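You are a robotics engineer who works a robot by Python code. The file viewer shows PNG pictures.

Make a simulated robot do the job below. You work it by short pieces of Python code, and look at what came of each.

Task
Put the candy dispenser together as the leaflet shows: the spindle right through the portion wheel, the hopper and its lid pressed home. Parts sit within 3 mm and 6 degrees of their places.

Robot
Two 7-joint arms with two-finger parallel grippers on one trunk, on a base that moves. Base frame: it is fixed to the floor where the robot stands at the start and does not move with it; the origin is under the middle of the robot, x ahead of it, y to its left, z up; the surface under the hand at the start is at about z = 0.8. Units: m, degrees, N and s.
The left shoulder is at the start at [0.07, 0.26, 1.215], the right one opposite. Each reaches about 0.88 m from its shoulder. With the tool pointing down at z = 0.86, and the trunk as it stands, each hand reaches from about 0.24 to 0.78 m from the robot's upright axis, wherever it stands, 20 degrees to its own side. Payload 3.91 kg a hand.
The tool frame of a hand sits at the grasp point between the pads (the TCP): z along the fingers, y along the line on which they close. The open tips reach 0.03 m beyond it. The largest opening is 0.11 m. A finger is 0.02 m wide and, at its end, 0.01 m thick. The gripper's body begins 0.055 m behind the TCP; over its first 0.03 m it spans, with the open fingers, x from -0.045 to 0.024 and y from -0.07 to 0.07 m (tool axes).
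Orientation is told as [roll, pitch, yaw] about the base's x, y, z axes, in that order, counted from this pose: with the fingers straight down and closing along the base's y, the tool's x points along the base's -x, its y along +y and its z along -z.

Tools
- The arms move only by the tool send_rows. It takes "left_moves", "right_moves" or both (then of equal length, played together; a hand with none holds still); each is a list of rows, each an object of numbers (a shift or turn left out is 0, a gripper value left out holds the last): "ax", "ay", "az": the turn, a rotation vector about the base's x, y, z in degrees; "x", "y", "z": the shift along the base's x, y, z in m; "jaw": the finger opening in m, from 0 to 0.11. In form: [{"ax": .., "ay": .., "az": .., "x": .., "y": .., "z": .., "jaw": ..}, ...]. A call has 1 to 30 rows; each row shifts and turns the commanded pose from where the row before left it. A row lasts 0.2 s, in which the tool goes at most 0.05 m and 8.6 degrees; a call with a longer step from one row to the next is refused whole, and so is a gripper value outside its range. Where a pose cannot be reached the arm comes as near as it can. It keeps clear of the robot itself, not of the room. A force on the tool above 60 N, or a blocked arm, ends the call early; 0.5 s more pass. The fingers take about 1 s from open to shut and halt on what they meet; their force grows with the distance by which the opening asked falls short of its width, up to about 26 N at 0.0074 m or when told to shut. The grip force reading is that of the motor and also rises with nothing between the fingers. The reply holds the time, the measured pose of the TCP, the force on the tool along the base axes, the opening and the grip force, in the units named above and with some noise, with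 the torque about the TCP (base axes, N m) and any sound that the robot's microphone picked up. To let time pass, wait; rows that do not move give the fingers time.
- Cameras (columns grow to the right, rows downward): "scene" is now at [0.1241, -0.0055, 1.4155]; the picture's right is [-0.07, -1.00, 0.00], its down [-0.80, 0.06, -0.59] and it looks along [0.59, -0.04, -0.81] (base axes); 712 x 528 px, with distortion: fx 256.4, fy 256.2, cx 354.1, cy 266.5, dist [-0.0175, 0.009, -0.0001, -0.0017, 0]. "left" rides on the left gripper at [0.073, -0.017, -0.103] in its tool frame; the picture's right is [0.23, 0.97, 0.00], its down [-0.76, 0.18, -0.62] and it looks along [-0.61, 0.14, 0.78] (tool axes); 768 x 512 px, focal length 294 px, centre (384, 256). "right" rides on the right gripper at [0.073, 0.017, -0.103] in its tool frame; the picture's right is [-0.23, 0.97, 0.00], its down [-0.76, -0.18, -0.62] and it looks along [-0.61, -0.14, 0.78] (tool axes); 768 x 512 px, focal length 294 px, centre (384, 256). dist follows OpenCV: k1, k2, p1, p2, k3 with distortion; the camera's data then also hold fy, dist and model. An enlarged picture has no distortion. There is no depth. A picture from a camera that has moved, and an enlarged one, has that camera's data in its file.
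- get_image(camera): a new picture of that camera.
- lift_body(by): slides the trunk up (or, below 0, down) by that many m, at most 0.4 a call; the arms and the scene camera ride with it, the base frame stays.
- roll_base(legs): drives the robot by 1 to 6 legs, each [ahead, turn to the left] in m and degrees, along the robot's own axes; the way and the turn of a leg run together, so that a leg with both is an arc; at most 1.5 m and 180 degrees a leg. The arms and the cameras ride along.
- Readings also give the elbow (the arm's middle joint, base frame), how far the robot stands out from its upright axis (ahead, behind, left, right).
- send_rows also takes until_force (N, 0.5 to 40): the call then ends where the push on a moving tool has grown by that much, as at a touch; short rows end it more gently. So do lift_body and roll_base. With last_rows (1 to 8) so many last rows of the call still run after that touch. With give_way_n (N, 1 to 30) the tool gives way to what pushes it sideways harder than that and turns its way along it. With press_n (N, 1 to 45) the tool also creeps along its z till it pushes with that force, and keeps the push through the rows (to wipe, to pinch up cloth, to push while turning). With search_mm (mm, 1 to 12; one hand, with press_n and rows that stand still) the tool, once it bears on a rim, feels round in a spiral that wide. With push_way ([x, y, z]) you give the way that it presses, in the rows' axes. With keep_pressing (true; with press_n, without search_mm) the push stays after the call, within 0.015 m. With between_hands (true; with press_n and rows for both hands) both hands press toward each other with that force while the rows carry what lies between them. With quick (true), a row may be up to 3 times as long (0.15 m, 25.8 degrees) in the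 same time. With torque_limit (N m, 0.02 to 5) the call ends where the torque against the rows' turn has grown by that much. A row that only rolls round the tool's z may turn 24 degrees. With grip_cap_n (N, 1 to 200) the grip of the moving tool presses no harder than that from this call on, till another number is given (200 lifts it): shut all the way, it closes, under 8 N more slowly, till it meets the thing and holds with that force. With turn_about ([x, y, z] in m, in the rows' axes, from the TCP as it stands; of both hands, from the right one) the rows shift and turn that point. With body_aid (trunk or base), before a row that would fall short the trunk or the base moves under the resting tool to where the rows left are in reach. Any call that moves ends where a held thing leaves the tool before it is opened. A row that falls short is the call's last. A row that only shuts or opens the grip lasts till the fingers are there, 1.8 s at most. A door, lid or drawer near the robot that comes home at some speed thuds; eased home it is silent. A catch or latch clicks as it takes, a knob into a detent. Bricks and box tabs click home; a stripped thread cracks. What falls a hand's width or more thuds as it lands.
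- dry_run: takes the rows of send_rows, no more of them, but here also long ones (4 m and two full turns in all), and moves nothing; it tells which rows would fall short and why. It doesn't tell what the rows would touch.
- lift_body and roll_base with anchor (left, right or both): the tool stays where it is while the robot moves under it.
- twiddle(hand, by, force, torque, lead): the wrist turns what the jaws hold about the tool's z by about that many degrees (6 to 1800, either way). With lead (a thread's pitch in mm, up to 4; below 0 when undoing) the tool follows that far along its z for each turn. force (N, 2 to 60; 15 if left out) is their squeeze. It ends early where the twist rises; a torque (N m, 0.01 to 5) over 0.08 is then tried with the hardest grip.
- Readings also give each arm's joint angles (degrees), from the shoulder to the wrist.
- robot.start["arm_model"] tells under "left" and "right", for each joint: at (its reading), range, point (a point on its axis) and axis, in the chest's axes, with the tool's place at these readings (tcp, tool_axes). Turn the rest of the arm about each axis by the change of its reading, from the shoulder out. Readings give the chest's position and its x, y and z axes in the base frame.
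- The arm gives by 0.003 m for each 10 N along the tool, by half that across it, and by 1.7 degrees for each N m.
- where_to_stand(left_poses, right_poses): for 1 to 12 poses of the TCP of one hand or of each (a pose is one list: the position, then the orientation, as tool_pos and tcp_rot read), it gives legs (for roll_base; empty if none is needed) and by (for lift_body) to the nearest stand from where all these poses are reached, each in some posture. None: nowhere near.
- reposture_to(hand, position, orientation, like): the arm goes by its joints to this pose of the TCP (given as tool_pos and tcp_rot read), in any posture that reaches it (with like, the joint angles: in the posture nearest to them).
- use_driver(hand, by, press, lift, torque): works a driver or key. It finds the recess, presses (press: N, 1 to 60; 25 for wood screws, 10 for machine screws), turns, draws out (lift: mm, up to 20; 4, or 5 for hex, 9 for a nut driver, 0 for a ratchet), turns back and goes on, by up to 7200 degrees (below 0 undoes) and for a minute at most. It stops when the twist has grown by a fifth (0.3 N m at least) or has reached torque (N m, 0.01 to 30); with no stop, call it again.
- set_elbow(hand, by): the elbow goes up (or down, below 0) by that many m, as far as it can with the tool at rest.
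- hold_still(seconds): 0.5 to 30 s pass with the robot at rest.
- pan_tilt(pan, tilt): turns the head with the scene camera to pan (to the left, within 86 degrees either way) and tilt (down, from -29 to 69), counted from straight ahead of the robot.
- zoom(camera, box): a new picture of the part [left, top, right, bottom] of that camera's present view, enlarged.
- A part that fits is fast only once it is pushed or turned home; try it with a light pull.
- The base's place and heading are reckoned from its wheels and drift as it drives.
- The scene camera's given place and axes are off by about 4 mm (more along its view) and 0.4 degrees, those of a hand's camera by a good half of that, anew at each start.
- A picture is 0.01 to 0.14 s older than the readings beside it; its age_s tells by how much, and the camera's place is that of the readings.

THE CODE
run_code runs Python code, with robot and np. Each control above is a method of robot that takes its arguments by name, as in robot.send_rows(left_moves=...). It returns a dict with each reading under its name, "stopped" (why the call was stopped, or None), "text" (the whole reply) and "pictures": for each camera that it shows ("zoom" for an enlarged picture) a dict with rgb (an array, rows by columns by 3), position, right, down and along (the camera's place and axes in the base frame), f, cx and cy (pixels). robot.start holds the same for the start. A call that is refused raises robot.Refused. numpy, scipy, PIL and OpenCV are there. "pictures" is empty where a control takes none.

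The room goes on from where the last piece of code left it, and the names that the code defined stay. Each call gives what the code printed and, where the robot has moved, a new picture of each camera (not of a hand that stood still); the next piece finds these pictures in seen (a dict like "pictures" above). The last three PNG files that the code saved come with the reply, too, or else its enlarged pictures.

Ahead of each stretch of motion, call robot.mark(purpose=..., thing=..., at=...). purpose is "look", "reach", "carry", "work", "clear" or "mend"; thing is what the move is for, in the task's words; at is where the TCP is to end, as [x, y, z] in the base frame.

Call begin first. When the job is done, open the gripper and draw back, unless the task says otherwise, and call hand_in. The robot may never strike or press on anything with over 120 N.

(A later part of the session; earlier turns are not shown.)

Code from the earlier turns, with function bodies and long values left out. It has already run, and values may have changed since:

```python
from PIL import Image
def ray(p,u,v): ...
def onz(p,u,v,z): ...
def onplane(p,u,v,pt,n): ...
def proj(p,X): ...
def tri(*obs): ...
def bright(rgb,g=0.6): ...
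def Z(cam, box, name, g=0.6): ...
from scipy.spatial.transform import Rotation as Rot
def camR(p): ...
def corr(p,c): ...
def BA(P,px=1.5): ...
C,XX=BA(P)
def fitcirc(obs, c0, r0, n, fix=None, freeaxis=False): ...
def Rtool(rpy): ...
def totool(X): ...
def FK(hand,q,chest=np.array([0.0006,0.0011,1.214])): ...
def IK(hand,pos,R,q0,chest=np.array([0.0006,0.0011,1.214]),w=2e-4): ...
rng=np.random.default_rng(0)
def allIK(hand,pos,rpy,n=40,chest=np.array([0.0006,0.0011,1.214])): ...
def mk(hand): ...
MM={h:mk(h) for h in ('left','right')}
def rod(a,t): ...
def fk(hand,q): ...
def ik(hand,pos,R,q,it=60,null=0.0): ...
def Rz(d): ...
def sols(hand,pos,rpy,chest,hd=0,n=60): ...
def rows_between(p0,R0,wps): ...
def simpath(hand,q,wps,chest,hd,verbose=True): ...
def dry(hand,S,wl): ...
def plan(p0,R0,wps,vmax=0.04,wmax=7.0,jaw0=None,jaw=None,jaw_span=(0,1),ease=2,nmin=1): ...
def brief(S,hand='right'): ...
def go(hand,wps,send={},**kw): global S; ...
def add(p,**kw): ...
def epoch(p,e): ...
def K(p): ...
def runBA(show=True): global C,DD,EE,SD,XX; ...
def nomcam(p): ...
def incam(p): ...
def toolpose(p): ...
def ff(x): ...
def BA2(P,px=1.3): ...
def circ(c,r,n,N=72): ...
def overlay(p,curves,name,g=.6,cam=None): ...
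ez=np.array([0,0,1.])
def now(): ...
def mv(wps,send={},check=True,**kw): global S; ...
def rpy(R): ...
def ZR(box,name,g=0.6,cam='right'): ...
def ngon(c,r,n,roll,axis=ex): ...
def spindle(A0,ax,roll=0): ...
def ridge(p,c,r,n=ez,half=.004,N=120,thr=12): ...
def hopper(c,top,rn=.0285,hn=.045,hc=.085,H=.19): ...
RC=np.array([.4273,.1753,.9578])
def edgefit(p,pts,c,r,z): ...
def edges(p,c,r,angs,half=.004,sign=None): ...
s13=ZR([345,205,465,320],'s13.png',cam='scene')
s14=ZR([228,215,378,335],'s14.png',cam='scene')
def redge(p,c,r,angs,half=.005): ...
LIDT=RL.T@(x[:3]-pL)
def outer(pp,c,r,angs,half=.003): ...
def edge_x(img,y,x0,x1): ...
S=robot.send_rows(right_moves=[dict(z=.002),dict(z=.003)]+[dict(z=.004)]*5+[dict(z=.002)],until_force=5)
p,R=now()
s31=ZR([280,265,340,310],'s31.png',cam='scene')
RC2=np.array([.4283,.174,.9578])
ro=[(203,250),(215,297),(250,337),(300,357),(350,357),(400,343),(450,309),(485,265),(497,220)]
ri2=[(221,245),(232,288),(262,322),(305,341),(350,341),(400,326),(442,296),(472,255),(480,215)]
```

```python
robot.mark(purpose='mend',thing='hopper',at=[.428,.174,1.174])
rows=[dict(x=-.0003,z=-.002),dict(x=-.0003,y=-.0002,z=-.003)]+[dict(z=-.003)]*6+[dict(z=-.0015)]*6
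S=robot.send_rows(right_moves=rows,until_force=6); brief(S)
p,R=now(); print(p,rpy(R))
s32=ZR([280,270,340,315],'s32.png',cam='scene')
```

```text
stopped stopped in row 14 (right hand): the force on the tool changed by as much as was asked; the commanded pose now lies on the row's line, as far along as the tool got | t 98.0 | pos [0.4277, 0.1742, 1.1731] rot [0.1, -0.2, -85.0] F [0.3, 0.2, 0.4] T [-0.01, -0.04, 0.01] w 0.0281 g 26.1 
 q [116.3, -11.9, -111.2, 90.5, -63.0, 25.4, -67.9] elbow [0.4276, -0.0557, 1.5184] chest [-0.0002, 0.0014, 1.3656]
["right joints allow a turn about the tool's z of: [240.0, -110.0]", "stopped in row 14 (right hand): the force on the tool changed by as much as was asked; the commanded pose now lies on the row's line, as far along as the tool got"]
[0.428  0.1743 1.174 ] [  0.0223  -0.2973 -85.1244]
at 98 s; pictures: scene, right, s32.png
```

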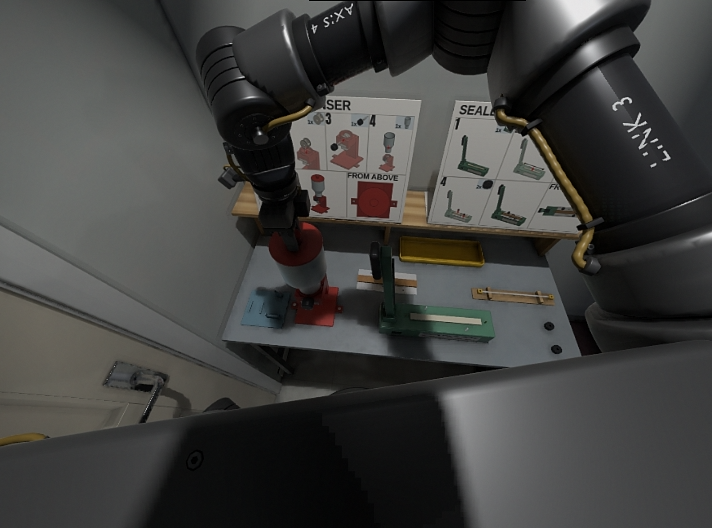

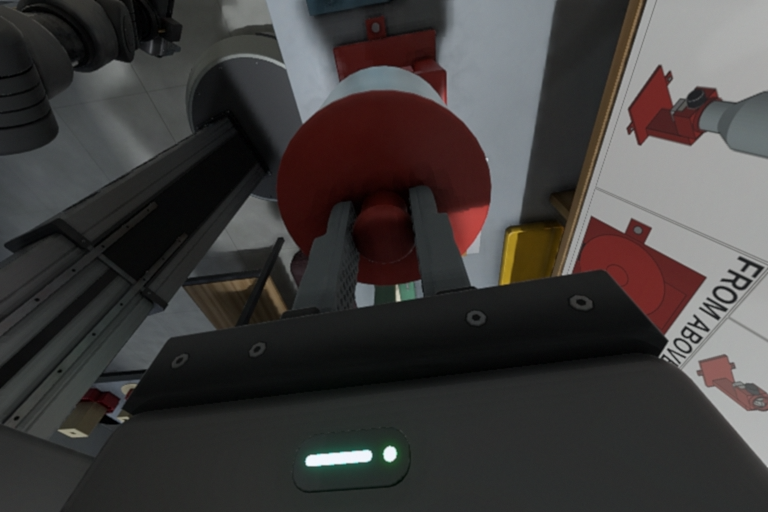

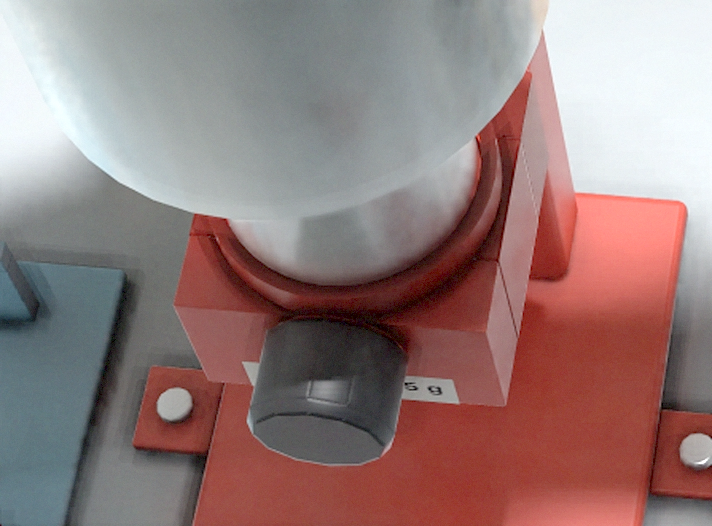

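```python
down=0
for i in range(3):
    S=robot.send_rows(right_moves=[dict(z=-.001)]*3+[dict(),dict()]); down+=.003; brief(S)
    if 'heard' in S['text'] or S['stopped'] or S['right_contact_force'][2]>20: break
print(down)
s33=ZR([280,270,340,315],'s33.png',cam='scene')
```

```text
stopped None | t 99.0 | pos [0.4276, 0.1741, 1.1731] rot [0.1, -0.1, -85.0] F [0.0, -0.5, 7.2] T [-0.03, -0.06, 0.04] w 0.0281 g 25.6 
 q [116.2, -11.9, -111.2, 90.5, -63.0, 25.4, -67.9] elbow [0.4276, -0.0557, 1.5184] chest [-0.0011, 0.0003, 1.3662]
["right joints allow a turn about the tool's z of: [240.0, -110.0]"]
stopped None | t 100.1 | pos [0.4275, 0.1741, 1.1731] rot [0.1, -0.1, -85.1] F [0.4, -0.4, 14.5] T [-0.08, 0.04, 0.03] w 0.0281 g 25.6 
 q [116.2, -11.9, -111.2, 90.4, -63.0, 25.3, -68.0] elbow [0.4276, -0.0557, 1.5184] chest [-0.0016, 0.0, 1.3662]
["right joints allow a turn about the tool's z of: [240.0, -110.0]"]
stopped None | t 101.2 | pos [0.4275, 0.1741, 1.173] rot [0.5, 0.1, -85.1] F [1.6, -1.3, 23.7] T [-0.05, -0.02, 0.03] w 0.0281 g 25.9 
 q [116.1, -11.8, -111.2, 90.4, -62.9, 25.1, -67.9] elbow [0.4276, -0.0557, 1.5184] chest [-0.0016, -0.002, 1.365]
["right joints allow a turn about the tool's z of: [240.0, -110.0]"]
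0.009000000000000001
at 101 s; pictures: scene, s33.png
```

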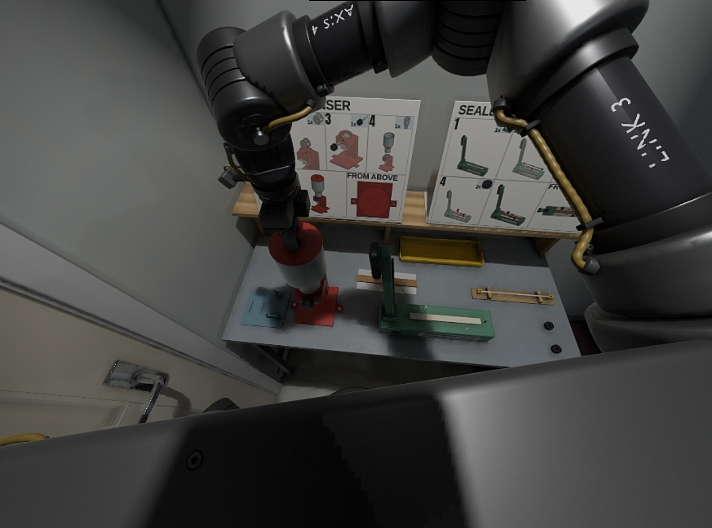

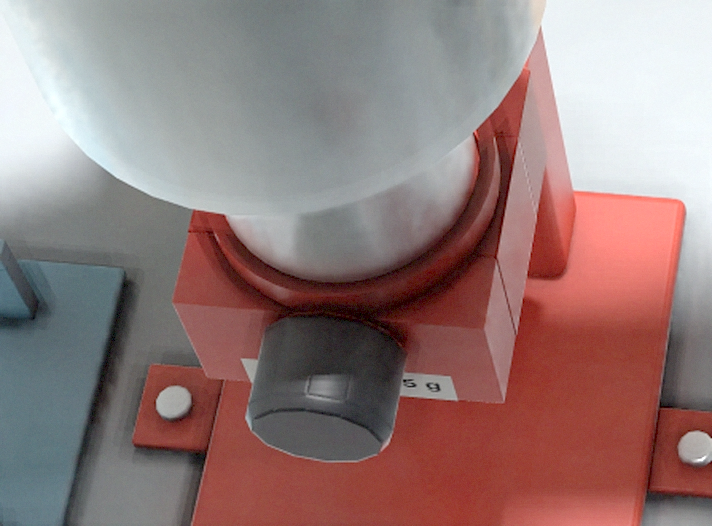

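```python
print(S['robot x, y, heading'],S['chest position'])
HD=13.3; CH=np.array([0.0,0.0,1.365])
print('sealer handle', tri((K(s14),668,118),(K(s13),705,350)))
def Rside(az,phi,up=True):
    R=Rtool([0,-(90-phi),az]); return R@Rz(180) if up else R
AX=np.array([.4281,.1741,0.978])
def sols2(pos,R,chest=CH,hd=HD,n=50):
    rg=MM['right'][5]; out=[]
    for i in range(n):
        q,e,pts=ik('right',Rz(-hd)@(pos-chest),Rz(-hd)@R,rng.uniform(rg[:,0],rg[:,1]))
        if e<1e-3 and all(np.abs(q-o[0]).max()>18 for o in out): out.append((q,pts@Rz(hd).T+chest))
    out.sort(key=lambda o:o[0][2]); return out
for az in (15,30,45):
  for up in (True,False):
    R_=Rside(az,12,up); pos=AX-R_[:,2]*.017
    print('az',az,'cam up',up,pos)
    for q,pts in sols2(pos,R_): print('    ',q.round(0),'elbow',pts[3].round(2),'J5',pts[4].round(2),'J6',pts[5].round(2))
```

```text
[0.0007, 0.0008, 13.3] [-0.0016, -0.002, 1.365]
sealer handle (array([0.4513, 0.013 , 1.1132]), array([10.9, 10.9]))
az 15 cam up True [0.412  0.1698 0.9815]
     [  62.  -11. -126.   96.  -19. -113.  -38.] elbow [ 0.41 -0.07  1.18] J5 [0.28 0.09 1.07] J6 [0.23 0.12 1.02]
     [  58.   -9. -118.   95.  -37. -115.  -29.] elbow [ 0.4  -0.08  1.16] J5 [0.28 0.1  1.07] J6 [0.23 0.12 1.02]
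     [ -4. -15. -61.  91.  61.  -9. 164.] elbow [ 0.09 -0.12  1.01] J5 [0.16 0.11 1.03] J6 [0.23 0.12 1.02]
     [-15. -23. -44.  94.  41.  -1. 154.] elbow [ 0.02 -0.09  1.03] J5 [0.16 0.1  1.04] J6 [0.23 0.12 1.02]
az 15 cam up False [0.412  0.1698 0.9815]
     [  58.   -9. -118.   94.  -37. -115.  151.] elbow [ 0.4  -0.08  1.16] J5 [0.28 0.1  1.07] J6 [0.23 0.12 1.02]
     [ 12. -10. -83.  86.  84. -24.  -6.] elbow [ 0.18 -0.13  1.01] J5 [0.16 0.11 1.01] J6 [0.23 0.12 1.02]
     [ -1. -13. -65.  90.  66. -11. -14.] elbow [ 0.11 -0.12  1.  ] J5 [0.16 0.11 1.02] J6 [0.23 0.12 1.02]
     [-15. -23. -44.  94.  42.  -1. -26.] elbow [ 0.02 -0.09  1.03] J5 [0.16 0.1  1.04] J6 [0.23 0.12 1.02]
az 30 cam up True [0.4137 0.1658 0.9815]
     [  75.  -16. -146.  103.   -5. -105.  -34.] elbow [ 0.43 -0.04  1.25] J5 [0.3  0.05 1.08] J6 [0.25 0.07 1.02]
     [  60.   -8. -118.   98.  -68. -111.   -2.] elbow [ 0.42 -0.09  1.17] J5 [0.29 0.09 1.09] J6 [0.25 0.07 1.02]
     [  5.  -1. -70. 100.  56. -22. 172.] elbow [ 0.16 -0.19  0.99] J5 [0.18 0.04 1.01] J6 [0.25 0.07 1.02]
     [ -9.  -9. -49. 102.  35. -15. 161.] elbow [ 0.07 -0.16  1.  ] J5 [0.18 0.04 1.02] J6 [0.25 0.07 1.02]
     [-21. -23. -29. 103.  11. -12. 150.] elbow [-0.   -0.1   1.04] J5 [0.18 0.04 1.02] J6 [0.25 0.07 1.02]
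az 30 cam up False [0.4137 0.1658 0.9815]
     [  64.   -9. -124.  100.  -55. -108.  172.] elbow [ 0.43 -0.08  1.19] J5 [0.29 0.08 1.09] J6 [0.25 0.07 1.02]
     [  26.    1. -102.   95.   84.  -37.    4.] elbow [ 0.28 -0.18  1.02] J5 [0.19 0.03 0.99] J6 [0.25 0.07 1.02]
     [ -1.  -4. -61. 101.  48. -19. -12.] elbow [ 0.12 -0.19  0.99] J5 [0.18 0.04 1.01] J6 [0.25 0.07 1.02]
     [-21. -23. -29. 103.  11. -12. -30.] elbow [-0.   -0.1   1.04] J5 [0.18 0.04 1.02] J6 [0.25 0.07 1.02]
az 45 cam up True [0.4163 0.1623 0.9815]
     [  69.  -14. -134.  100.  -84. -106.   27.] elbow [ 0.42 -0.05  1.22] J5 [0.29 0.08 1.08] J6 [0.28 0.03 1.02]
     [  44.    8. -122.  101.   79.  -44. -155.] elbow [ 0.38 -0.2   1.08] J5 [ 0.26 -0.03  0.99] J6 [0.28 0.03 1.02]
     [  31.   12. -102.  103.   63.  -36. -162.] elbow [ 0.32 -0.24  1.04] J5 [ 0.24 -0.03  0.99] J6 [0.28 0.03 1.02]
     [ -6.  -1. -45. 107.  15. -23. 172.] elbow [ 0.1  -0.22  0.99] J5 [ 0.23 -0.02  1.01] J6 [0.28 0.03 1.02]
     [-19. -23. -15. 106. -17. -23. 155.] elbow [ 0.01 -0.11  1.03] J5 [ 0.22 -0.01  1.01] J6 [0.28 0.03 1.02]
az 45 cam up False [0.4163 0.1623 0.9815]
     [  78.  -20. -147.  104.  -53. -101. -168.] elbow [ 0.42 -0.02  1.27] J5 [0.29 0.06 1.09] J6 [0.28 0.03 1.02]
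     [  69.  -14. -135.  100.  -84. -106. -153.] elbow [ 0.42 -0.05  1.22] J5 [0.29 0.08 1.08] J6 [0.28 0.03 1.02]
     [  31.   12. -102.  103.   62.  -36.   17.] elbow [ 0.32 -0.24  1.04] J5 [ 0.24 -0.03  0.99] J6 [0.28 0.03 1.02]
     [ 14.  11. -77. 105.  43. -28.   7.] elbow [ 0.23 -0.26  1.  ] J5 [ 0.24 -0.02  1.  ] J6 [0.28 0.03 1.02]
     [ -3.   3. -51. 106.  20. -24.  -5.] elbow [ 0.13 -0.23  0.99] J5 [ 0.23 -0.02  1.01] J6 [0.28 0.03 1.02]
     [-14. -11. -29. 107.  -1. -22. -17.] elbow [ 0.04 -0.17  1.  ] J5 [ 0.23 -0.02  1.01] J6 [0.28 0.03 1.02]
at 101 s; pictures: none, as the robot has not moved
```

```python
qL=np.array(S['left_joint angles']); print(qL,S['left_tool_pos'],S['left_tcp_rot'])
def fkw(q,hand='left'):
    p,R,pts,ax=fk(hand,q); return Rz(HD)@p+CH,Rz(HD)@R,pts@Rz(HD).T+CH
def ikw(pos,R,q,hand='left',**k): 
    q,e,pts=ik(hand,Rz(-HD)@(np.array(pos)-CH),Rz(-HD)@R,q,**k); return q,e,pts@Rz(HD).T+CH
def extent(q):
    p,R,pts=fkw(q)
    g=[p+R@np.array(v) for v in [(sx,sy,sz) for sx in(-.045,.024) for sy in(-.07,.07) for sz in(-.055,-.11)]+[(0,-.07,.03),(0,.07,.03),(.10,-.04,-.11),(.10,.01,-.11),(.08,-.017,-.08)]]
    return np.array(g),pts,p,R
print(fkw(qL)[0],rpy(fkw(qL)[1]))
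for q in ([2,1,139,8,0,-5,164],[-3,2,0,8,0,-5,0],[-3,2,0,8,0,-5,-20]):
    p,R,pts=fkw(np.array(q,float)); print(q,p,rpy(R).round(1),pts[3])
AZ=-12; PH=5
Rg=Rtool([0,-(90-PH),AZ]); PG=AX-Rg[:,2]*.018; print('grip',PG)
q=np.array([-3,2,0,8,0,-5,0.])
path=[([.05,.285,.50],[0,-8,5]),([.13,.275,.62],[0,-35,0]),([.19,.255,.80],[0,-60,-8]),([.25,.22,.95],[0,-78,-12]),(PG-Rg[:,2]*.075,[0,-85,AZ]),(PG,[0,-85,AZ])]
p0,R0,_=fkw(q)
for w,o in path:
    w=np.array(w); R1=Rtool(o); rv=Rot.from_matrix(R1@R0.T).as_rotvec()
    for k in range(1,9): q,e,pts=ikw(p0+(w-p0)*k/8,Rot.from_rotvec(rv*k/8).as_matrix()@R0,q,null=.05)
    p0,R0=w,R1; g=extent(q)[0]
    print(w.round(3),q.round(0),round(e,4),'elbow',pts[3].round(2),'J5',pts[4].round(2),'hand x,y max',g[:,0].max().round(3),g[:,1].max().round(3),'zmin',g[:,2].min().round(3))
```

```text
[ 13.9  -6.2 139.4  35.    4.8 -20.1 164.3] [0.0154, 0.3166, 0.5019] [-0.1, 0.2, -41.4]
[0.0158 0.3159 0.5019] [ -0.1698   0.2381 -41.5163]
[2, 1, 139, 8, 0, -5, 164] [-0.0127  0.3159  0.4859] [  1.4   2.6 -43.6] [-0.008   0.2931  0.9865]
[-3, 2, 0, 8, 0, -5, 0] [0.0082 0.3009 0.485 ] [ 2.  -0.  13.2] [0.016  0.2847 0.9859]
[-3, 2, 0, 8, 0, -5, -20] [0.0082 0.3009 0.485 ] [ 1.9  0.7 -6.8] [0.016  0.2847 0.9859]
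grip [0.4106 0.1778 0.9796]
[0.05  0.285 0.5  ] [  0.   0.  73.   2.  -8.  -1. -81.] 0.0111 elbow [0.01 0.3  0.99] J5 [0.01 0.28 0.75] hand x,y max 0.093 0.358 zmin 0.459
[0.13  0.275 0.62 ] [ -9.   1.  81.   2. -60.  -3. -93.] 0.0885 elbow [-0.06  0.3   0.99] J5 [-0.09  0.27  0.76] hand x,y max 0.138 0.35 zmin 0.57
[0.19  0.255 0.8  ] [ -9.   2.  81.   2. -84. -12. -90.] 0.135 elbow [-0.05  0.3   0.99] J5 [-0.09  0.28  0.76] hand x,y max 0.21 0.343 zmin 0.624
[0.25 0.22 0.95] [   5.   -9.  147.    2.  -84.  -83. -102.] 0.2085 elbow [0.03 0.23 0.99] J5 [0.08 0.19 0.76] hand x,y max 0.334 0.308 zmin 0.657
[0.337 0.193 0.986] [  14.  -15.  141.    2.  -84.  -75. -103.] 0.199 elbow [0.09 0.21 1.  ] J5 [0.18 0.15 0.79] hand x,y max 0.435 0.271 zmin 0.702
[0.411 0.178 0.98 ] [ 17. -11.  73.   2. -84.  -7. -91.] 0.169 elbow [0.13 0.26 1.01] J5 [0.2  0.21 0.79] hand x,y max 0.503 0.257 zmin 0.728
at 101 s; pictures: none, as the robot has not moved
```

```python
def sweep(qa,qb,n=10,tag=''):
    print('--',tag)
    for k in range(n+1):
        q=np.array(qa,float)+(np.array(qb,float)-qa)*k/n; g,pts,p,R=extent(q)
        print(q.round(0),'tcp',p.round(3),'xmax',g[:,0].max().round(3),'y',g[:,1].min().round(3),g[:,1].max().round(3),'z',g[:,2].min().round(3),g[:,2].max().round(3),'elb',pts[3].round(2))
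PRE=PG-Rg[:,2]*.08
for seed in ([-35,0,-12,110,0,10,0],[-35,5,-20,110,10,10,0]):
    qp,e,pts=ikw(PRE,Rg,np.array(seed,float)); print('pre',qp.round(1),e,pts[3])
    qg,e,pts=ikw(PG,Rg,qp); print('grip',qg.round(1),e,pts[3])
qp,e,pts=ikw(PRE,Rg,np.array([-35,0,-12,110,0,10,0.]))
q1=np.array([3,-1,125,8,1,-5,140.]); q2=np.array([-14,0,-5,20,0,-6,0.])
sweep(qL,q1,4,'straighten'); sweep(q1,q2,8,'swivel'); sweep(q2,qp,10,'raise')
```

```text
pre [-30.3   7.1 -16.5 122.6  -7.4  -6.9  -2.1] 5.66293586475293e-07 [-0.1605  0.2686  1.025 ]
grip [-18.7   2.  -18.1 113.8  -7.3 -10.9  -3.2] 7.001054324629775e-08 [-0.0834  0.2513  0.9971]
pre [-28.2  12.7 -23.6 122.6   1.4  -6.9  -0.7] 9.240302831099448e-07 [-0.155   0.3038  1.024 ]
grip [-16.7   7.2 -24.9 113.9   0.6 -10.8  -0.8] 0.00019946292308645704 [-0.0787  0.2839  0.9958]
-- straighten
[ 14.  -6. 139.  35.   5. -20. 164.] tcp [0.016 0.316 0.502] xmax 0.096 y 0.234 0.39 z 0.472 0.612 elb [0.08 0.26 0.99]
[ 11.  -5. 136.  28.   4. -16. 158.] tcp [0.018 0.319 0.494] xmax 0.101 y 0.239 0.402 z 0.464 0.606 elb [0.06 0.27 0.99]
[  8.  -4. 132.  22.   3. -13. 152.] tcp [0.019 0.317 0.489] xmax 0.102 y 0.242 0.407 z 0.458 0.601 elb [0.04 0.28 0.99]
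[  6.  -2. 129.  15.   2.  -9. 146.] tcp [0.018 0.31  0.486] xmax 0.098 y 0.242 0.405 z 0.455 0.598 elb [0.02 0.28 0.99]
[  3.  -1. 125.   8.   1.  -5. 140.] tcp [0.014 0.297 0.485] xmax 0.089 y 0.24 0.395 z 0.454 0.597 elb [0.01 0.29 0.99]
-- swivel
[  3.  -1. 125.   8.   1.  -5. 140.] tcp [0.014 0.297 0.485] xmax 0.089 y 0.24 0.395 z 0.454 0.597 elb [0.01 0.29 0.99]
[  1.  -1. 109.  10.   1.  -5. 122.] tcp [-0.014  0.313  0.486] xmax 0.063 y 0.238 0.415 z 0.452 0.6 elb [-0.    0.29  0.99]
[ -1.  -1.  92.  11.   1.  -5. 105.] tcp [-0.033  0.328  0.487] xmax 0.065 y 0.237 0.406 z 0.451 0.604 elb [-0.01  0.29  0.99]
[-3. -1. 76. 12.  1. -5. 88.] tcp [-0.042  0.339  0.489] xmax 0.067 y 0.258 0.412 z 0.452 0.608 elb [-0.01  0.29  0.99]
[-6. -0. 60. 14.  0. -6. 70.] tcp [-0.044  0.343  0.489] xmax 0.066 y 0.26 0.419 z 0.456 0.608 elb [-0.02  0.29  0.99]
[-8. -0. 44. 16.  0. -6. 52.] tcp [-0.042  0.336  0.489] xmax 0.036 y 0.226 0.395 z 0.459 0.604 elb [-0.02  0.28  0.99]
[-10.  -0.  28.  17.   0.  -6.  35.] tcp [-0.039  0.317  0.488] xmax 0.042 y 0.2 0.373 z 0.456 0.604 elb [-0.03  0.27  0.99]
[-12.  -0.  11.  18.   0.  -6.  18.] tcp [-0.04   0.285  0.488] xmax 0.041 y 0.184 0.365 z 0.456 0.601 elb [-0.04  0.26  0.99]
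[-14.   0.  -5.  20.   0.  -6.   0.] tcp [-0.048  0.242  0.489] xmax 0.007 y 0.171 0.321 z 0.458 0.601 elb [-0.05  0.25  0.99]
-- raise
[-14.   0.  -5.  20.   0.  -6.   0.] tcp [-0.048  0.242  0.489] xmax 0.007 y 0.171 0.321 z 0.458 0.601 elb [-0.05  0.25  0.99]
[-16.   1.  -6.  30.  -1.  -6.  -0.] tcp [0.015 0.252 0.497] xmax 0.059 y 0.18 0.328 z 0.466 0.615 elb [-0.06  0.25  0.99]
[-17.   1.  -7.  41.  -1.  -6.  -0.] tcp [0.076 0.257 0.516] xmax 0.109 y 0.186 0.332 z 0.485 0.637 elb [-0.07  0.26  0.99]
[-19.   2.  -8.  51.  -2.  -6.  -1.] tcp [0.134 0.259 0.547] xmax 0.154 y 0.188 0.333 z 0.517 0.668 elb [-0.08  0.26  1.  ]
[-21.   3. -10.  61.  -3.  -6.  -1.] tcp [0.187 0.256 0.587] xmax 0.205 y 0.186 0.331 z 0.559 0.706 elb [-0.1   0.26  1.  ]
[-22.   4. -11.  71.  -4.  -6.  -1.] tcp [0.234 0.25  0.637] xmax 0.256 y 0.179 0.326 z 0.612 0.751 elb [-0.11  0.26  1.  ]
[-24.   4. -12.  82.  -4.  -7.  -1.] tcp [0.273 0.241 0.695] xmax 0.301 y 0.169 0.32 z 0.674 0.802 elb [-0.12  0.26  1.01]
[-25.   5. -13.  92.  -5.  -7.  -1.] tcp [0.303 0.23  0.761] xmax 0.336 y 0.157 0.312 z 0.73 0.858 elb [-0.13  0.26  1.01]
[-27.   6. -14. 102.  -6.  -7.  -2.] tcp [0.324 0.218 0.832] xmax 0.361 y 0.144 0.303 z 0.78 0.917 elb [-0.14  0.27  1.02]
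[-29.   6. -15. 112.  -7.  -7.  -2.] tcp [0.334 0.206 0.908] xmax 0.375 y 0.131 0.294 z 0.836 0.978 elb [-0.15  0.27  1.02]
[-30.   7. -16. 123.  -7.  -7.  -2.] tcp [0.333 0.194 0.987] xmax 0.376 y 0.12 0.286 z 0.897 1.041 elb [-0.16  0.27  1.02]
at 101 s; pictures: none, as the robot has not moved
```

```python
lD=dict(robot.get_image(camera='left')['pictures']['left']); lD['cam']='left'; lD['ep']=2
for uv in [(462,10),(480,80),(496,146)]: print('door foot',onz(K(lD),*uv,0.005))
for q2 in ([-8,-3,-5,12,0,-4,0],[-3,-3,-5,12,0,-4,0],[-5,-3,15,10,0,-4,20]):
    sweep(qL,np.array(q2,float),8,str(q2))
Image.fromarray(bright(lD['rgb'])).save('lD.png')
```

```text
door foot [-0.0068  0.4653  0.005 ]
door foot [0.0985 0.4622 0.005 ]
door foot [0.2247 0.4566 0.005 ]
-- [-8, -3, -5, 12, 0, -4, 0]
[ 14.  -6. 139.  35.   5. -20. 164.] tcp [0.016 0.316 0.502] xmax 0.096 y 0.234 0.39 z 0.472 0.612 elb [0.08 0.26 0.99]
[ 11.  -6. 121.  32.   4. -18. 144.] tcp [0.027 0.364 0.502] xmax 0.104 y 0.3 0.456 z 0.472 0.619 elb [0.07 0.27 0.99]
[  8.  -5. 103.  29.   4. -16. 123.] tcp [0.047 0.39  0.503] xmax 0.119 y 0.304 0.483 z 0.47 0.625 elb [0.06 0.27 0.99]
[  6.  -5.  85.  26.   3. -14. 103.] tcp [0.069 0.393 0.502] xmax 0.161 y 0.296 0.461 z 0.464 0.624 elb [0.05 0.28 0.99]
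[  3.  -5.  67.  24.   2. -12.  82.] tcp [0.084 0.375 0.499] xmax 0.184 y 0.287 0.447 z 0.459 0.618 elb [0.04 0.27 0.99]
[  0.  -4.  49.  21.   2. -10.  62.] tcp [0.086 0.341 0.494] xmax 0.167 y 0.242 0.412 z 0.455 0.613 elb [0.03 0.27 0.99]
[-3. -4. 31. 18.  1. -8. 41.] tcp [0.071 0.298 0.489] xmax 0.143 y 0.189 0.344 z 0.453 0.606 elb [0.02 0.26 0.99]
[-5. -3. 13. 15.  1. -6. 21.] tcp [0.039 0.252 0.486] xmax 0.117 y 0.151 0.332 z 0.453 0.6 elb [0.01 0.25 0.99]
[-8. -3. -5. 12.  0. -4.  0.] tcp [-0.01   0.21   0.487] xmax 0.044 y 0.139 0.293 z 0.452 0.601 elb [-0.01  0.24  0.99]
-- [-3, -3, -5, 12, 0, -4, 0]
[ 14.  -6. 139.  35.   5. -20. 164.] tcp [0.016 0.316 0.502] xmax 0.096 y 0.234 0.39 z 0.472 0.612 elb [0.08 0.26 0.99]
[ 12.  -6. 121.  32.   4. -18. 144.] tcp [0.036 0.366 0.503] xmax 0.112 y 0.302 0.458 z 0.472 0.62 elb [0.07 0.27 0.99]
[ 10.  -5. 103.  29.   4. -16. 123.] tcp [0.065 0.394 0.505] xmax 0.137 y 0.308 0.487 z 0.473 0.628 elb [0.06 0.28 0.99]
[  8.  -5.  85.  26.   3. -14. 103.] tcp [0.096 0.399 0.505] xmax 0.185 y 0.302 0.468 z 0.468 0.63 elb [0.06 0.28 0.99]
[  5.  -5.  67.  24.   2. -12.  82.] tcp [0.12  0.384 0.504] xmax 0.216 y 0.295 0.455 z 0.462 0.625 elb [0.06 0.28 0.99]
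[  3.  -4.  49.  21.   2. -10.  62.] tcp [0.132 0.352 0.5  ] xmax 0.208 y 0.251 0.422 z 0.458 0.622 elb [0.05 0.27 0.99]
[ 1. -4. 31. 18.  1. -8. 41.] tcp [0.127 0.311 0.495] xmax 0.201 y 0.2 0.357 z 0.456 0.617 elb [0.04 0.27 0.99]
[-1. -3. 13. 15.  1. -6. 21.] tcp [0.104 0.267 0.49 ] xmax 0.178 y 0.165 0.347 z 0.454 0.61 elb [0.04 0.26 0.99]
[-3. -3. -5. 12.  0. -4.  0.] tcp [0.065 0.227 0.487] xmax 0.114 y 0.157 0.308 z 0.454 0.605 elb [0.02 0.25 0.99]
-- [-5, -3, 15, 10, 0, -4, 20]
[ 14.  -6. 139.  35.   5. -20. 164.] tcp [0.016 0.316 0.502] xmax 0.096 y 0.234 0.39 z 0.472 0.612 elb [0.08 0.26 0.99]
[ 12.  -6. 124.  32.   4. -18. 146.] tcp [0.028 0.357 0.501] xmax 0.107 y 0.288 0.449 z 0.471 0.617 elb [0.07 0.27 0.99]
[  9.  -5. 108.  29.   4. -16. 128.] tcp [0.046 0.379 0.501] xmax 0.119 y 0.303 0.475 z 0.47 0.621 elb [0.06 0.27 0.99]
[  7.  -5.  93.  26.   3. -14. 110.] tcp [0.064 0.384 0.5  ] xmax 0.146 y 0.288 0.462 z 0.465 0.622 elb [0.05 0.28 0.99]
[  4.  -5.  77.  22.   2. -12.  92.] tcp [0.078 0.372 0.497] xmax 0.172 y 0.287 0.445 z 0.459 0.617 elb [0.04 0.28 0.99]
[  2.  -4.  62.  19.   2. -10.  74.] tcp [0.081 0.347 0.493] xmax 0.18 y 0.264 0.424 z 0.455 0.611 elb [0.04 0.28 0.99]
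[-0. -4. 46. 16.  1. -8. 56.] tcp [0.071 0.314 0.489] xmax 0.144 y 0.212 0.381 z 0.453 0.606 elb [0.03 0.27 0.99]
[-3. -3. 31. 13.  1. -6. 38.] tcp [0.047 0.277 0.485] xmax 0.12 y 0.17 0.33 z 0.452 0.6 elb [0.02 0.26 0.99]
[-5. -3. 15. 10.  0. -4. 20.] tcp [0.009 0.242 0.485] xmax 0.09 y 0.143 0.324 z 0.453 0.597 elb [0.01 0.26 0.99]
at 101 s; pictures: lD.png
```

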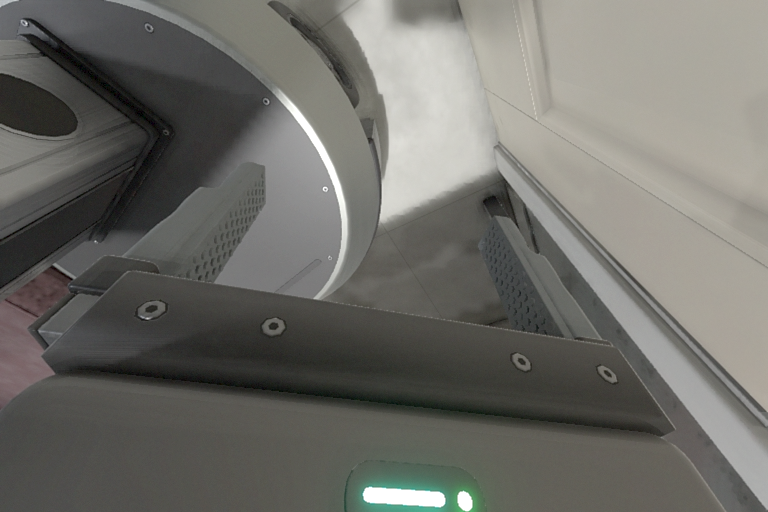

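```python
q1=np.array([3,-2.5,130,10,1,-5,146.]); p1,R1,_=fkw(q1); print(p1,rpy(R1))
robot.mark(purpose='mend',thing='hopper',at=[.428,.174,1.26])
S=robot.send_rows(right_moves=[dict(z=.004),dict(z=.0035),dict(z=.0015),dict(jaw=0.05)]); brief(S)
rr=[dict(z=z) for z in (.008,.016,.022,.022,.016,.008)]
lr_=plan(np.array(S['left_tool_pos']),Rtool(S['left_tcp_rot']),[(p1,Rot.from_matrix(R1).as_matrix())],nmin=6)
d=robot.dry_run(left_moves=lr_,right_moves=rr)['text']; print(len(lr_),d)
if 'every row is in reach' in d:
    S=robot.send_rows(left_moves=lr_,right_moves=rr); brief(S); brief(S,'left')
    q2=np.array([-14,-1.5,-5,22,0,-6,0.]); sweep(np.array(S['left_joint angles']),q2,8)
```

```text
[0.0023 0.281  0.4844] [ -0.8954   0.789  -70.6414]
stopped None | t 102.3 | pos [0.4278, 0.1757, 1.1725] rot [0.3, -0.4, -85.1] F [0.0, 0.9, 0.6] T [0.0, 0.07, -0.02] w 0.05 g 0.2 
 q [116.2, -12.0, -111.2, 90.5, -63.2, 25.2, -67.8] elbow [0.4248, -0.0573, 1.5153] chest [0.0007, 0.0001, 1.3655]
["right joints allow a turn about the tool's z of: [240.0, -110.0]"]
Traceback (most recent call last):
  File "code78", line 7, in <module>
    d=robot.dry_run(left_moves=lr_,right_moves=rr)['text']; print(len(lr_),d)
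      ~~~~~~~~~~~~~^^^^^^^^^^^^^^^^^^^^^^^^^^^^^^^
Refused: give rows for one hand, or as many for the one as for the other
at 102 s; pictures: scene, right
```

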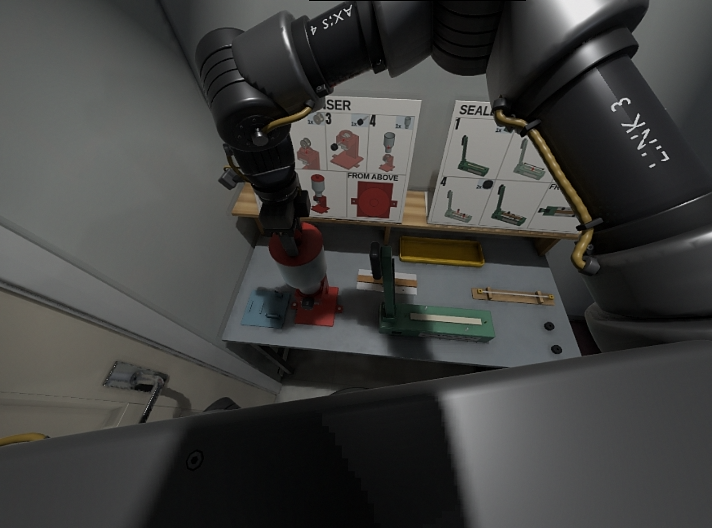

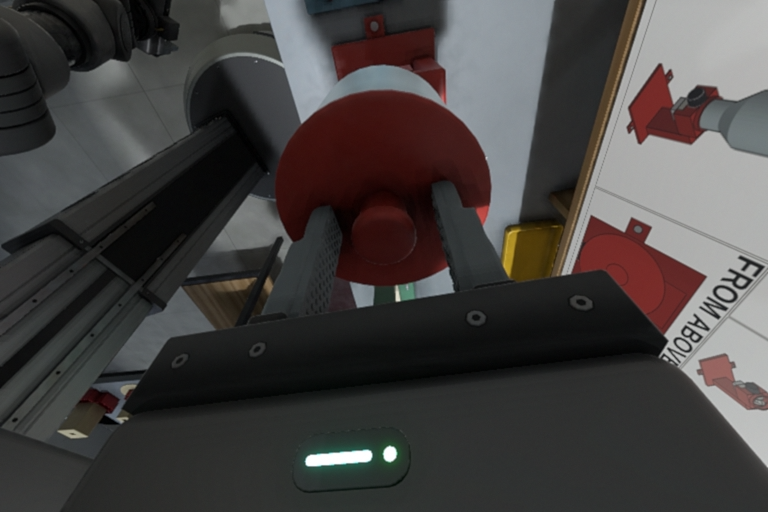

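```python
n=len(lr_); w=np.minimum(np.arange(1,n+1),np.arange(n,0,-1)).astype(float); w*=.092/w.sum()
rr=[dict(z=float(z)) for z in w]
d=robot.dry_run(left_moves=lr_,right_moves=rr)['text']; print(n,d)
if 'every row is in reach' in d:
    S=robot.send_rows(left_moves=lr_,right_moves=rr); brief(S); brief(S,'left')
    q2=np.array([-14,-1.5,-5,22,0,-6,0.]); sweep(np.array(S['left_joint angles']),q2,10)
```

```text
7 every row is in reach
stopped None | t 104.1 | pos [0.4279, 0.1753, 1.2639] rot [0.3, -0.4, -85.1] F [-0.3, 0.4, 0.1] T [0.0, 0.0, 0.02] w 0.05 g 0.1 
 q [125.8, -10.8, -106.8, 87.5, -67.8, 35.9, -71.4] elbow [0.3986, -0.0695, 1.5714] chest [0.0005, -0.0004, 1.3656]
["left joints allow a turn about the tool's z of: [360.0, -40.0]", "right joints allow a turn about the tool's z of: [250.0, -110.0]"]
stopped None | t 104.1 | pos [0.0019, 0.2806, 0.4861] rot [-0.9, 0.6, -70.8] F [0.6, -0.4, 1.2] T [0.01, 0.0, 0.04] w 0.1097 g 0.2 
 q [4.8, -5.6, 126.3, 18.0, 1.0, -9.7, 149.4] elbow [0.0253, 0.2614, 0.9867] chest [0.0005, -0.0004, 1.3656]
["left joints allow a turn about the tool's z of: [360.0, -40.0]", "right joints allow a turn about the tool's z of: [250.0, -110.0]"]
-- 
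[  5.  -6. 126.  18.   1. -10. 149.] tcp [0.001 0.28  0.486] xmax 0.084 y 0.214 0.377 z 0.455 0.598 elb [0.02 0.26 0.99]
[  3.  -5. 113.  18.   1.  -9. 134.] tcp [-0.01   0.304  0.487] xmax 0.066 y 0.244 0.404 z 0.454 0.602 elb [0.02 0.27 0.99]
[  1.  -5. 100.  19.   1.  -9. 120.] tcp [-0.016  0.323  0.488] xmax 0.059 y 0.237 0.419 z 0.453 0.604 elb [0.01 0.27 0.99]
[ -1.  -4.  87.  19.   1.  -9. 105.] tcp [-0.017  0.337  0.489] xmax 0.083 y 0.244 0.405 z 0.452 0.607 elb [0.   0.27 0.99]
[-3. -4. 74. 20.  1. -8. 90.] tcp [-0.014  0.344  0.49 ] xmax 0.092 y 0.26 0.417 z 0.452 0.609 elb [-0.    0.27  0.99]
[-5. -4. 61. 20.  0. -8. 75.] tcp [-0.009  0.343  0.49 ] xmax 0.099 y 0.258 0.419 z 0.453 0.61 elb [-0.01  0.27  0.99]
[-6. -3. 48. 20.  0. -7. 60.] tcp [-0.004  0.334  0.49 ] xmax 0.08 y 0.23 0.401 z 0.455 0.608 elb [-0.01  0.27  0.99]
[-8. -3. 34. 21.  0. -7. 45.] tcp [-0.002  0.317  0.489] xmax 0.069 y 0.206 0.359 z 0.457 0.605 elb [-0.02  0.26  0.99]
[-10.  -2.  21.  21.   0.  -7.  30.] tcp [-0.003  0.292  0.488] xmax 0.077 y 0.177 0.359 z 0.458 0.602 elb [-0.03  0.26  0.99]
[-12.  -2.   8.  22.   0.  -6.  15.] tcp [-0.01   0.26   0.488] xmax 0.065 y 0.166 0.342 z 0.458 0.602 elb [-0.04  0.25  0.99]
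[-14.  -2.  -5.  22.   0.  -6.   0.] tcp [-0.025  0.223  0.49 ] xmax 0.028 y 0.153 0.304 z 0.457 0.605 elb [-0.05  0.24  0.99]
at 104 s; pictures: scene, right, left
```

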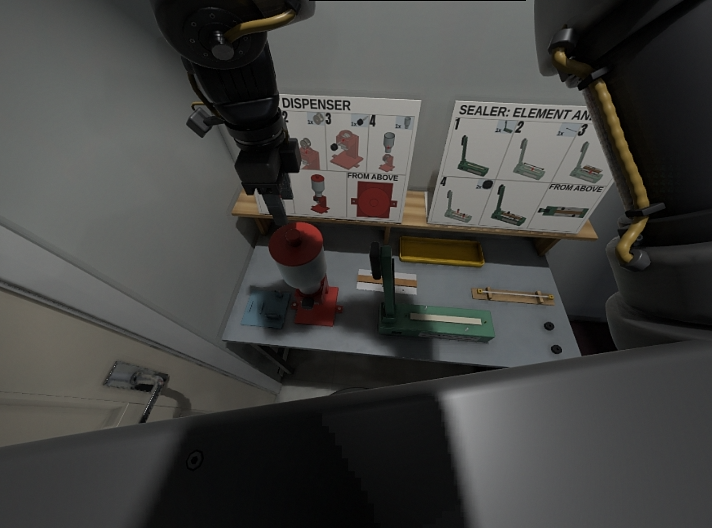

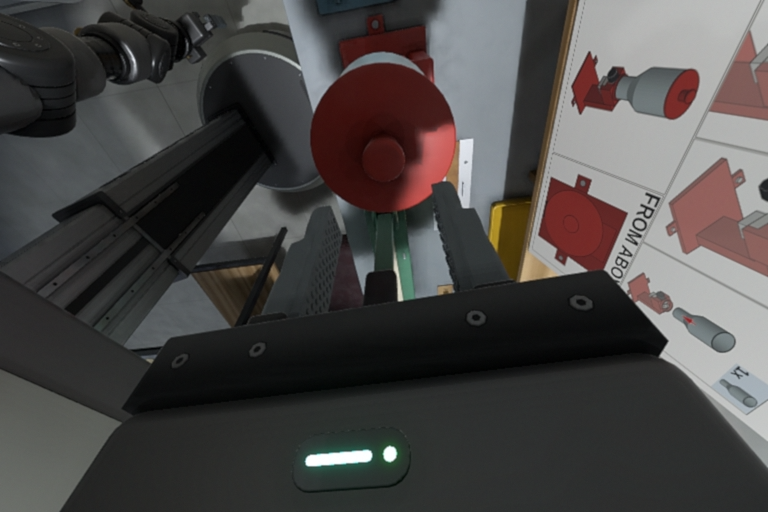

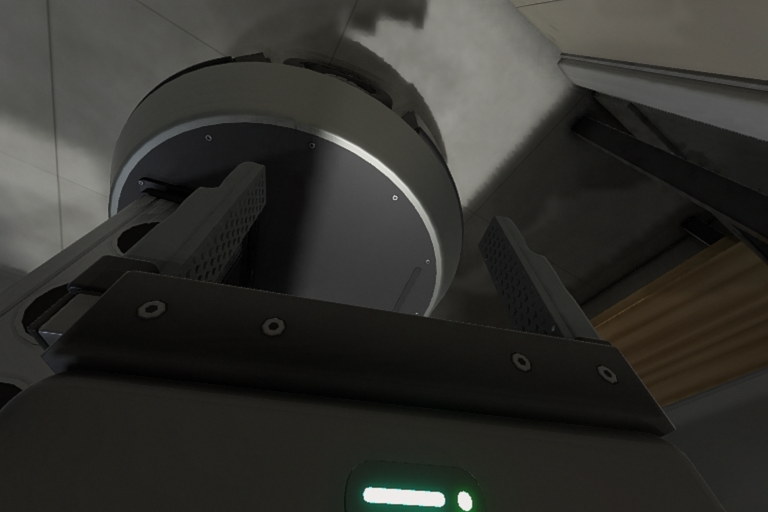

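```python
qa=np.array([-4,-8,62,18,0,-8,76.]); qb=np.array([-19,0,-3,36,0,-8,0.])
q0_=np.array(S['left_joint angles'])
sweep(q0_,qa,5); sweep(qa,qb,6)
def ymax(qa_,qb_): return max(extent(qa_+(qb_-qa_)*t)[0][:,1].max() for t in np.linspace(0,1,21))
robot.mark(purpose='mend',thing='hopper',at=list(PG))
for qt in (qa,qb):
    q0_=np.array(S['left_joint angles']); ym=ymax(q0_,qt); print('ymax',ym)
    if ym>0.415: break
    pt,Rt_,_=fkw(qt)
    try:
        S=robot.reposture_to(hand='left',position=[float(a) for a in pt],orientation=[float(a) for a in rpy(Rt_)],like=[float(a) for a in qt]); brief(S,'left')
    except robot.Refused as e:
        print('refused',e); break
    if S['stopped'] or np.abs(np.array(S['left_joint angles'])-qt).max()>20: break
```

```text
-- 
[  5.  -6. 126.  18.   1. -10. 149.] tcp [0.001 0.28  0.486] xmax 0.084 y 0.214 0.377 z 0.455 0.598 elb [0.02 0.26 0.99]
[  3.  -6. 113.  18.   1.  -9. 135.] tcp [-0.003  0.288  0.486] xmax 0.072 y 0.231 0.391 z 0.454 0.599 elb [0.02 0.26 0.99]
[  1.  -7. 101.  18.   1.  -9. 120.] tcp [-0.004  0.291  0.486] xmax 0.07 y 0.21 0.392 z 0.453 0.599 elb [0.01 0.26 0.99]
[ -0.  -7.  88.  18.   0.  -9. 105.] tcp [-0.001  0.288  0.486] xmax 0.095 y 0.201 0.364 z 0.453 0.599 elb [0.01 0.25 0.99]
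[-2. -8. 75. 18.  0. -8. 91.] tcp [0.004 0.279 0.486] xmax 0.106 y 0.205 0.349 z 0.454 0.598 elb [0.01 0.25 0.99]
[-4. -8. 62. 18.  0. -8. 76.] tcp [0.01  0.262 0.486] xmax 0.116 y 0.187 0.344 z 0.455 0.597 elb [0.   0.24 0.99]
-- 
[-4. -8. 62. 18.  0. -8. 76.] tcp [0.01  0.262 0.486] xmax 0.116 y 0.187 0.344 z 0.455 0.597 elb [0.   0.24 0.99]
[-6. -7. 51. 21.  0. -8. 63.] tcp [0.002 0.289 0.488] xmax 0.094 y 0.197 0.363 z 0.454 0.603 elb [-0.01  0.24  0.99]
[-9. -5. 40. 24.  0. -8. 51.] tcp [0.001 0.306 0.49 ] xmax 0.073 y 0.196 0.361 z 0.457 0.608 elb [-0.02  0.25  0.99]
[-12.  -4.  30.  27.   0.  -8.  38.] tcp [0.004 0.311 0.494] xmax 0.076 y 0.195 0.361 z 0.461 0.611 elb [-0.04  0.25  0.99]
[-14.  -3.  19.  30.   0.  -8.  25.] tcp [0.008 0.305 0.497] xmax 0.086 y 0.189 0.375 z 0.465 0.614 elb [-0.05  0.25  0.99]
[-16.  -1.   8.  33.   0.  -8.  13.] tcp [0.011 0.286 0.5  ] xmax 0.079 y 0.19 0.365 z 0.469 0.617 elb [-0.07  0.25  0.99]
[-19.   0.  -3.  36.   0.  -8.   0.] tcp [0.008 0.254 0.505] xmax 0.056 y 0.18 0.331 z 0.474 0.621 elb [-0.08  0.25  1.  ]
ymax 0.39486294004063305
stopped None | t 106.5 | pos [0.0101, 0.2625, 0.4855] rot [-1.1, 0.2, 151.6] F [-0.2, 0.7, 0.1] T [0.0, -0.03, 0.03] w 0.1097 g 0.0 
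 q [-4.4, -7.9, 59.5, 18.2, -0.1, -8.1, 78.3] elbow [0.0005, 0.2457, 0.9876] chest [0.0006, 0.0002, 1.3656]
ymax 0.3724991814094423
stopped None | t 108.9 | pos [0.0079, 0.2545, 0.5051] rot [-0.8, -9.2, 10.3] F [-0.7, -0.1, -0.1] T [0.02, 0.0, 0.03] w 0.1097 g 0.1 
 q [-18.9, 0.1, -3.7, 35.8, 0.3, -7.9, 0.1] elbow [-0.0825, 0.2443, 0.996] chest [0.0008, -0.0001, 1.3654]
at 109 s; pictures: scene, left
```

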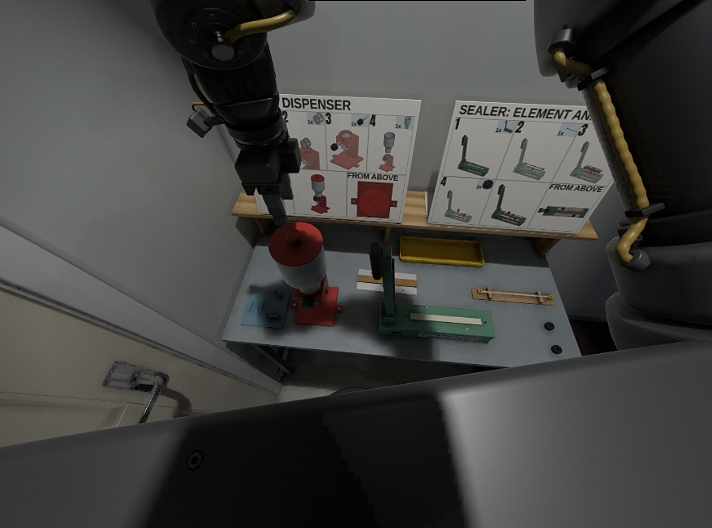

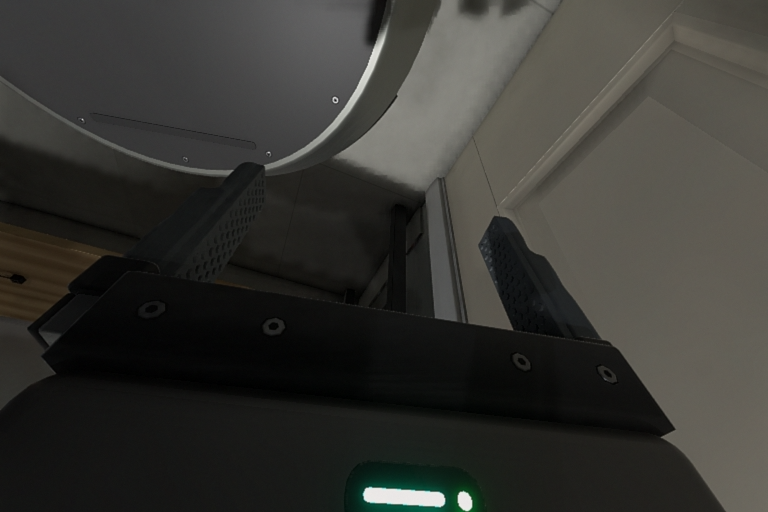

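```python
qs=[np.array(q,float) for q in ([-30,2,-8,68,-2,-8,0],[-41,4,-11,98,-4,-6,-1],[-44,6,-14,122,-7,-2,-2])]
for q in qs:
    g,pts,p,R=extent(q); print(p.round(3),rpy(R).round(0),'xmax',g[:,0].max().round(3),'y',g[:,1].min().round(3),g[:,1].max().round(3),'zmin',g[:,2].min().round(3),'elb',pts[3].round(2))
wl=[(fkw(q)[0],Rot.from_matrix(fkw(q)[1]).as_matrix()) for q in qs]
rows=plan(np.array(S['left_tool_pos']),Rtool(S['left_tcp_rot']),wl+[(PRE,Rg)],vmax=.035,jaw0=.11,jaw=.08,jaw_span=(.1,.6))
print(len(rows),robot.dry_run(left_moves=rows)['text'])
P_=np.array(S['left_tool_pos'])+np.cumsum([[r['x'],r['y'],r['z']] for r in rows],0); print(P_.round(3))
```

```text
[0.11  0.239 0.595] [ -4. -30.   6.] xmax 0.131 y 0.168 0.315 zmin 0.565 elb [-0.15  0.24  1.02]
[0.176 0.212 0.748] [ -9. -51.   5.] xmax 0.201 y 0.14 0.294 zmin 0.723 elb [-0.22  0.24  1.06]
[0.245 0.192 0.936] [-21. -76.  12.] xmax 0.284 y 0.118 0.281 zmin 0.863 elb [-0.23  0.25  1.07]
20 every row is in reach
[[0.018 0.253 0.511]
 [0.038 0.251 0.524]
 [0.065 0.248 0.546]
 [0.089 0.244 0.569]
 [0.109 0.239 0.594]
 [0.125 0.234 0.621]
 [0.139 0.229 0.651]
 [0.152 0.223 0.682]
 [0.163 0.217 0.715]
 [0.175 0.212 0.747]
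 [0.187 0.208 0.779]
 [0.197 0.203 0.814]
 [0.206 0.199 0.848]
 [0.217 0.195 0.882]
 [0.229 0.193 0.911]
 [0.245 0.192 0.936]
 [0.267 0.192 0.956]
 [0.298 0.193 0.973]
 [0.321 0.194 0.982]
 [0.333 0.194 0.987]]
at 109 s; pictures: scene
```

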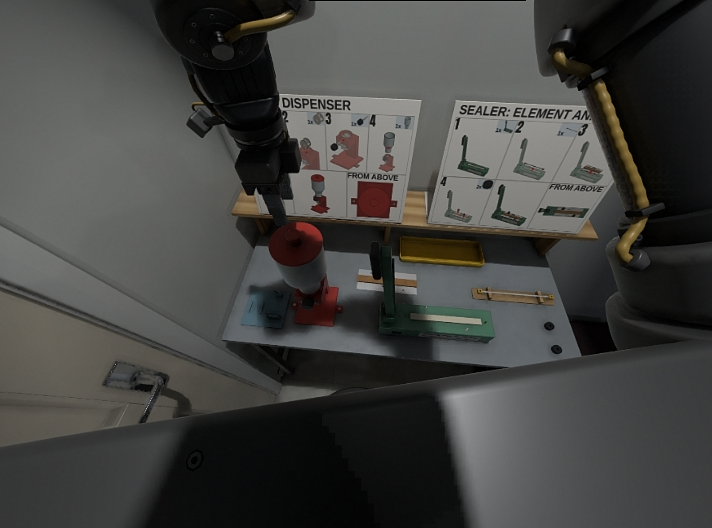

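```python
go('left',wl[:2],vmax=.04,ease=1,jaw0=.11,jaw=.08,jaw_span=(.1,.9))
if S['stopped'] is None and S['left_elbow'][1]<0.31:
    go('left',wl[2:]+[(PRE,Rg)],vmax=.035,ease=2)
print(S['stands out'])
l1=ZR([200,20,580,290],'l1.png',cam='left')
s34=ZR([240,250,370,350],'s34.png',cam='scene')
```

```text
stopped None | t 111.1 | pos [0.1787, 0.2098, 0.7474] rot [-9.7, -50.7, 6.0] F [1.0, -0.8, -1.0] T [-0.01, 0.01, -0.02] w 0.0801 g 0.1 
 q [-40.7, 2.6, -9.3, 97.7, -6.2, -6.6, -1.7] elbow [-0.2129, 0.2288, 1.0581] chest [0.0005, 0.0, 1.3654]
["left joints allow a turn about the tool's z of: [190.0, -80.0]"]
stopped None | t 113.7 | pos [0.3301, 0.1962, 0.9874] rot [1.4, -85.1, -13.3] F [-0.5, -0.3, 0.2] T [0.02, 0.0, -0.03] w 0.0801 g 0.0 
 q [-31.2, 4.6, -12.9, 122.6, -11.8, -6.7, -2.6] elbow [-0.1624, 0.2522, 1.024] chest [0.0007, -0.0004, 1.366]
["left joints allow a turn about the tool's z of: [170.0, -170.0]"]
[0.515, 0.284, 0.343, 0.327]
at 114 s; pictures: scene, left, l1.png, s34.png
```

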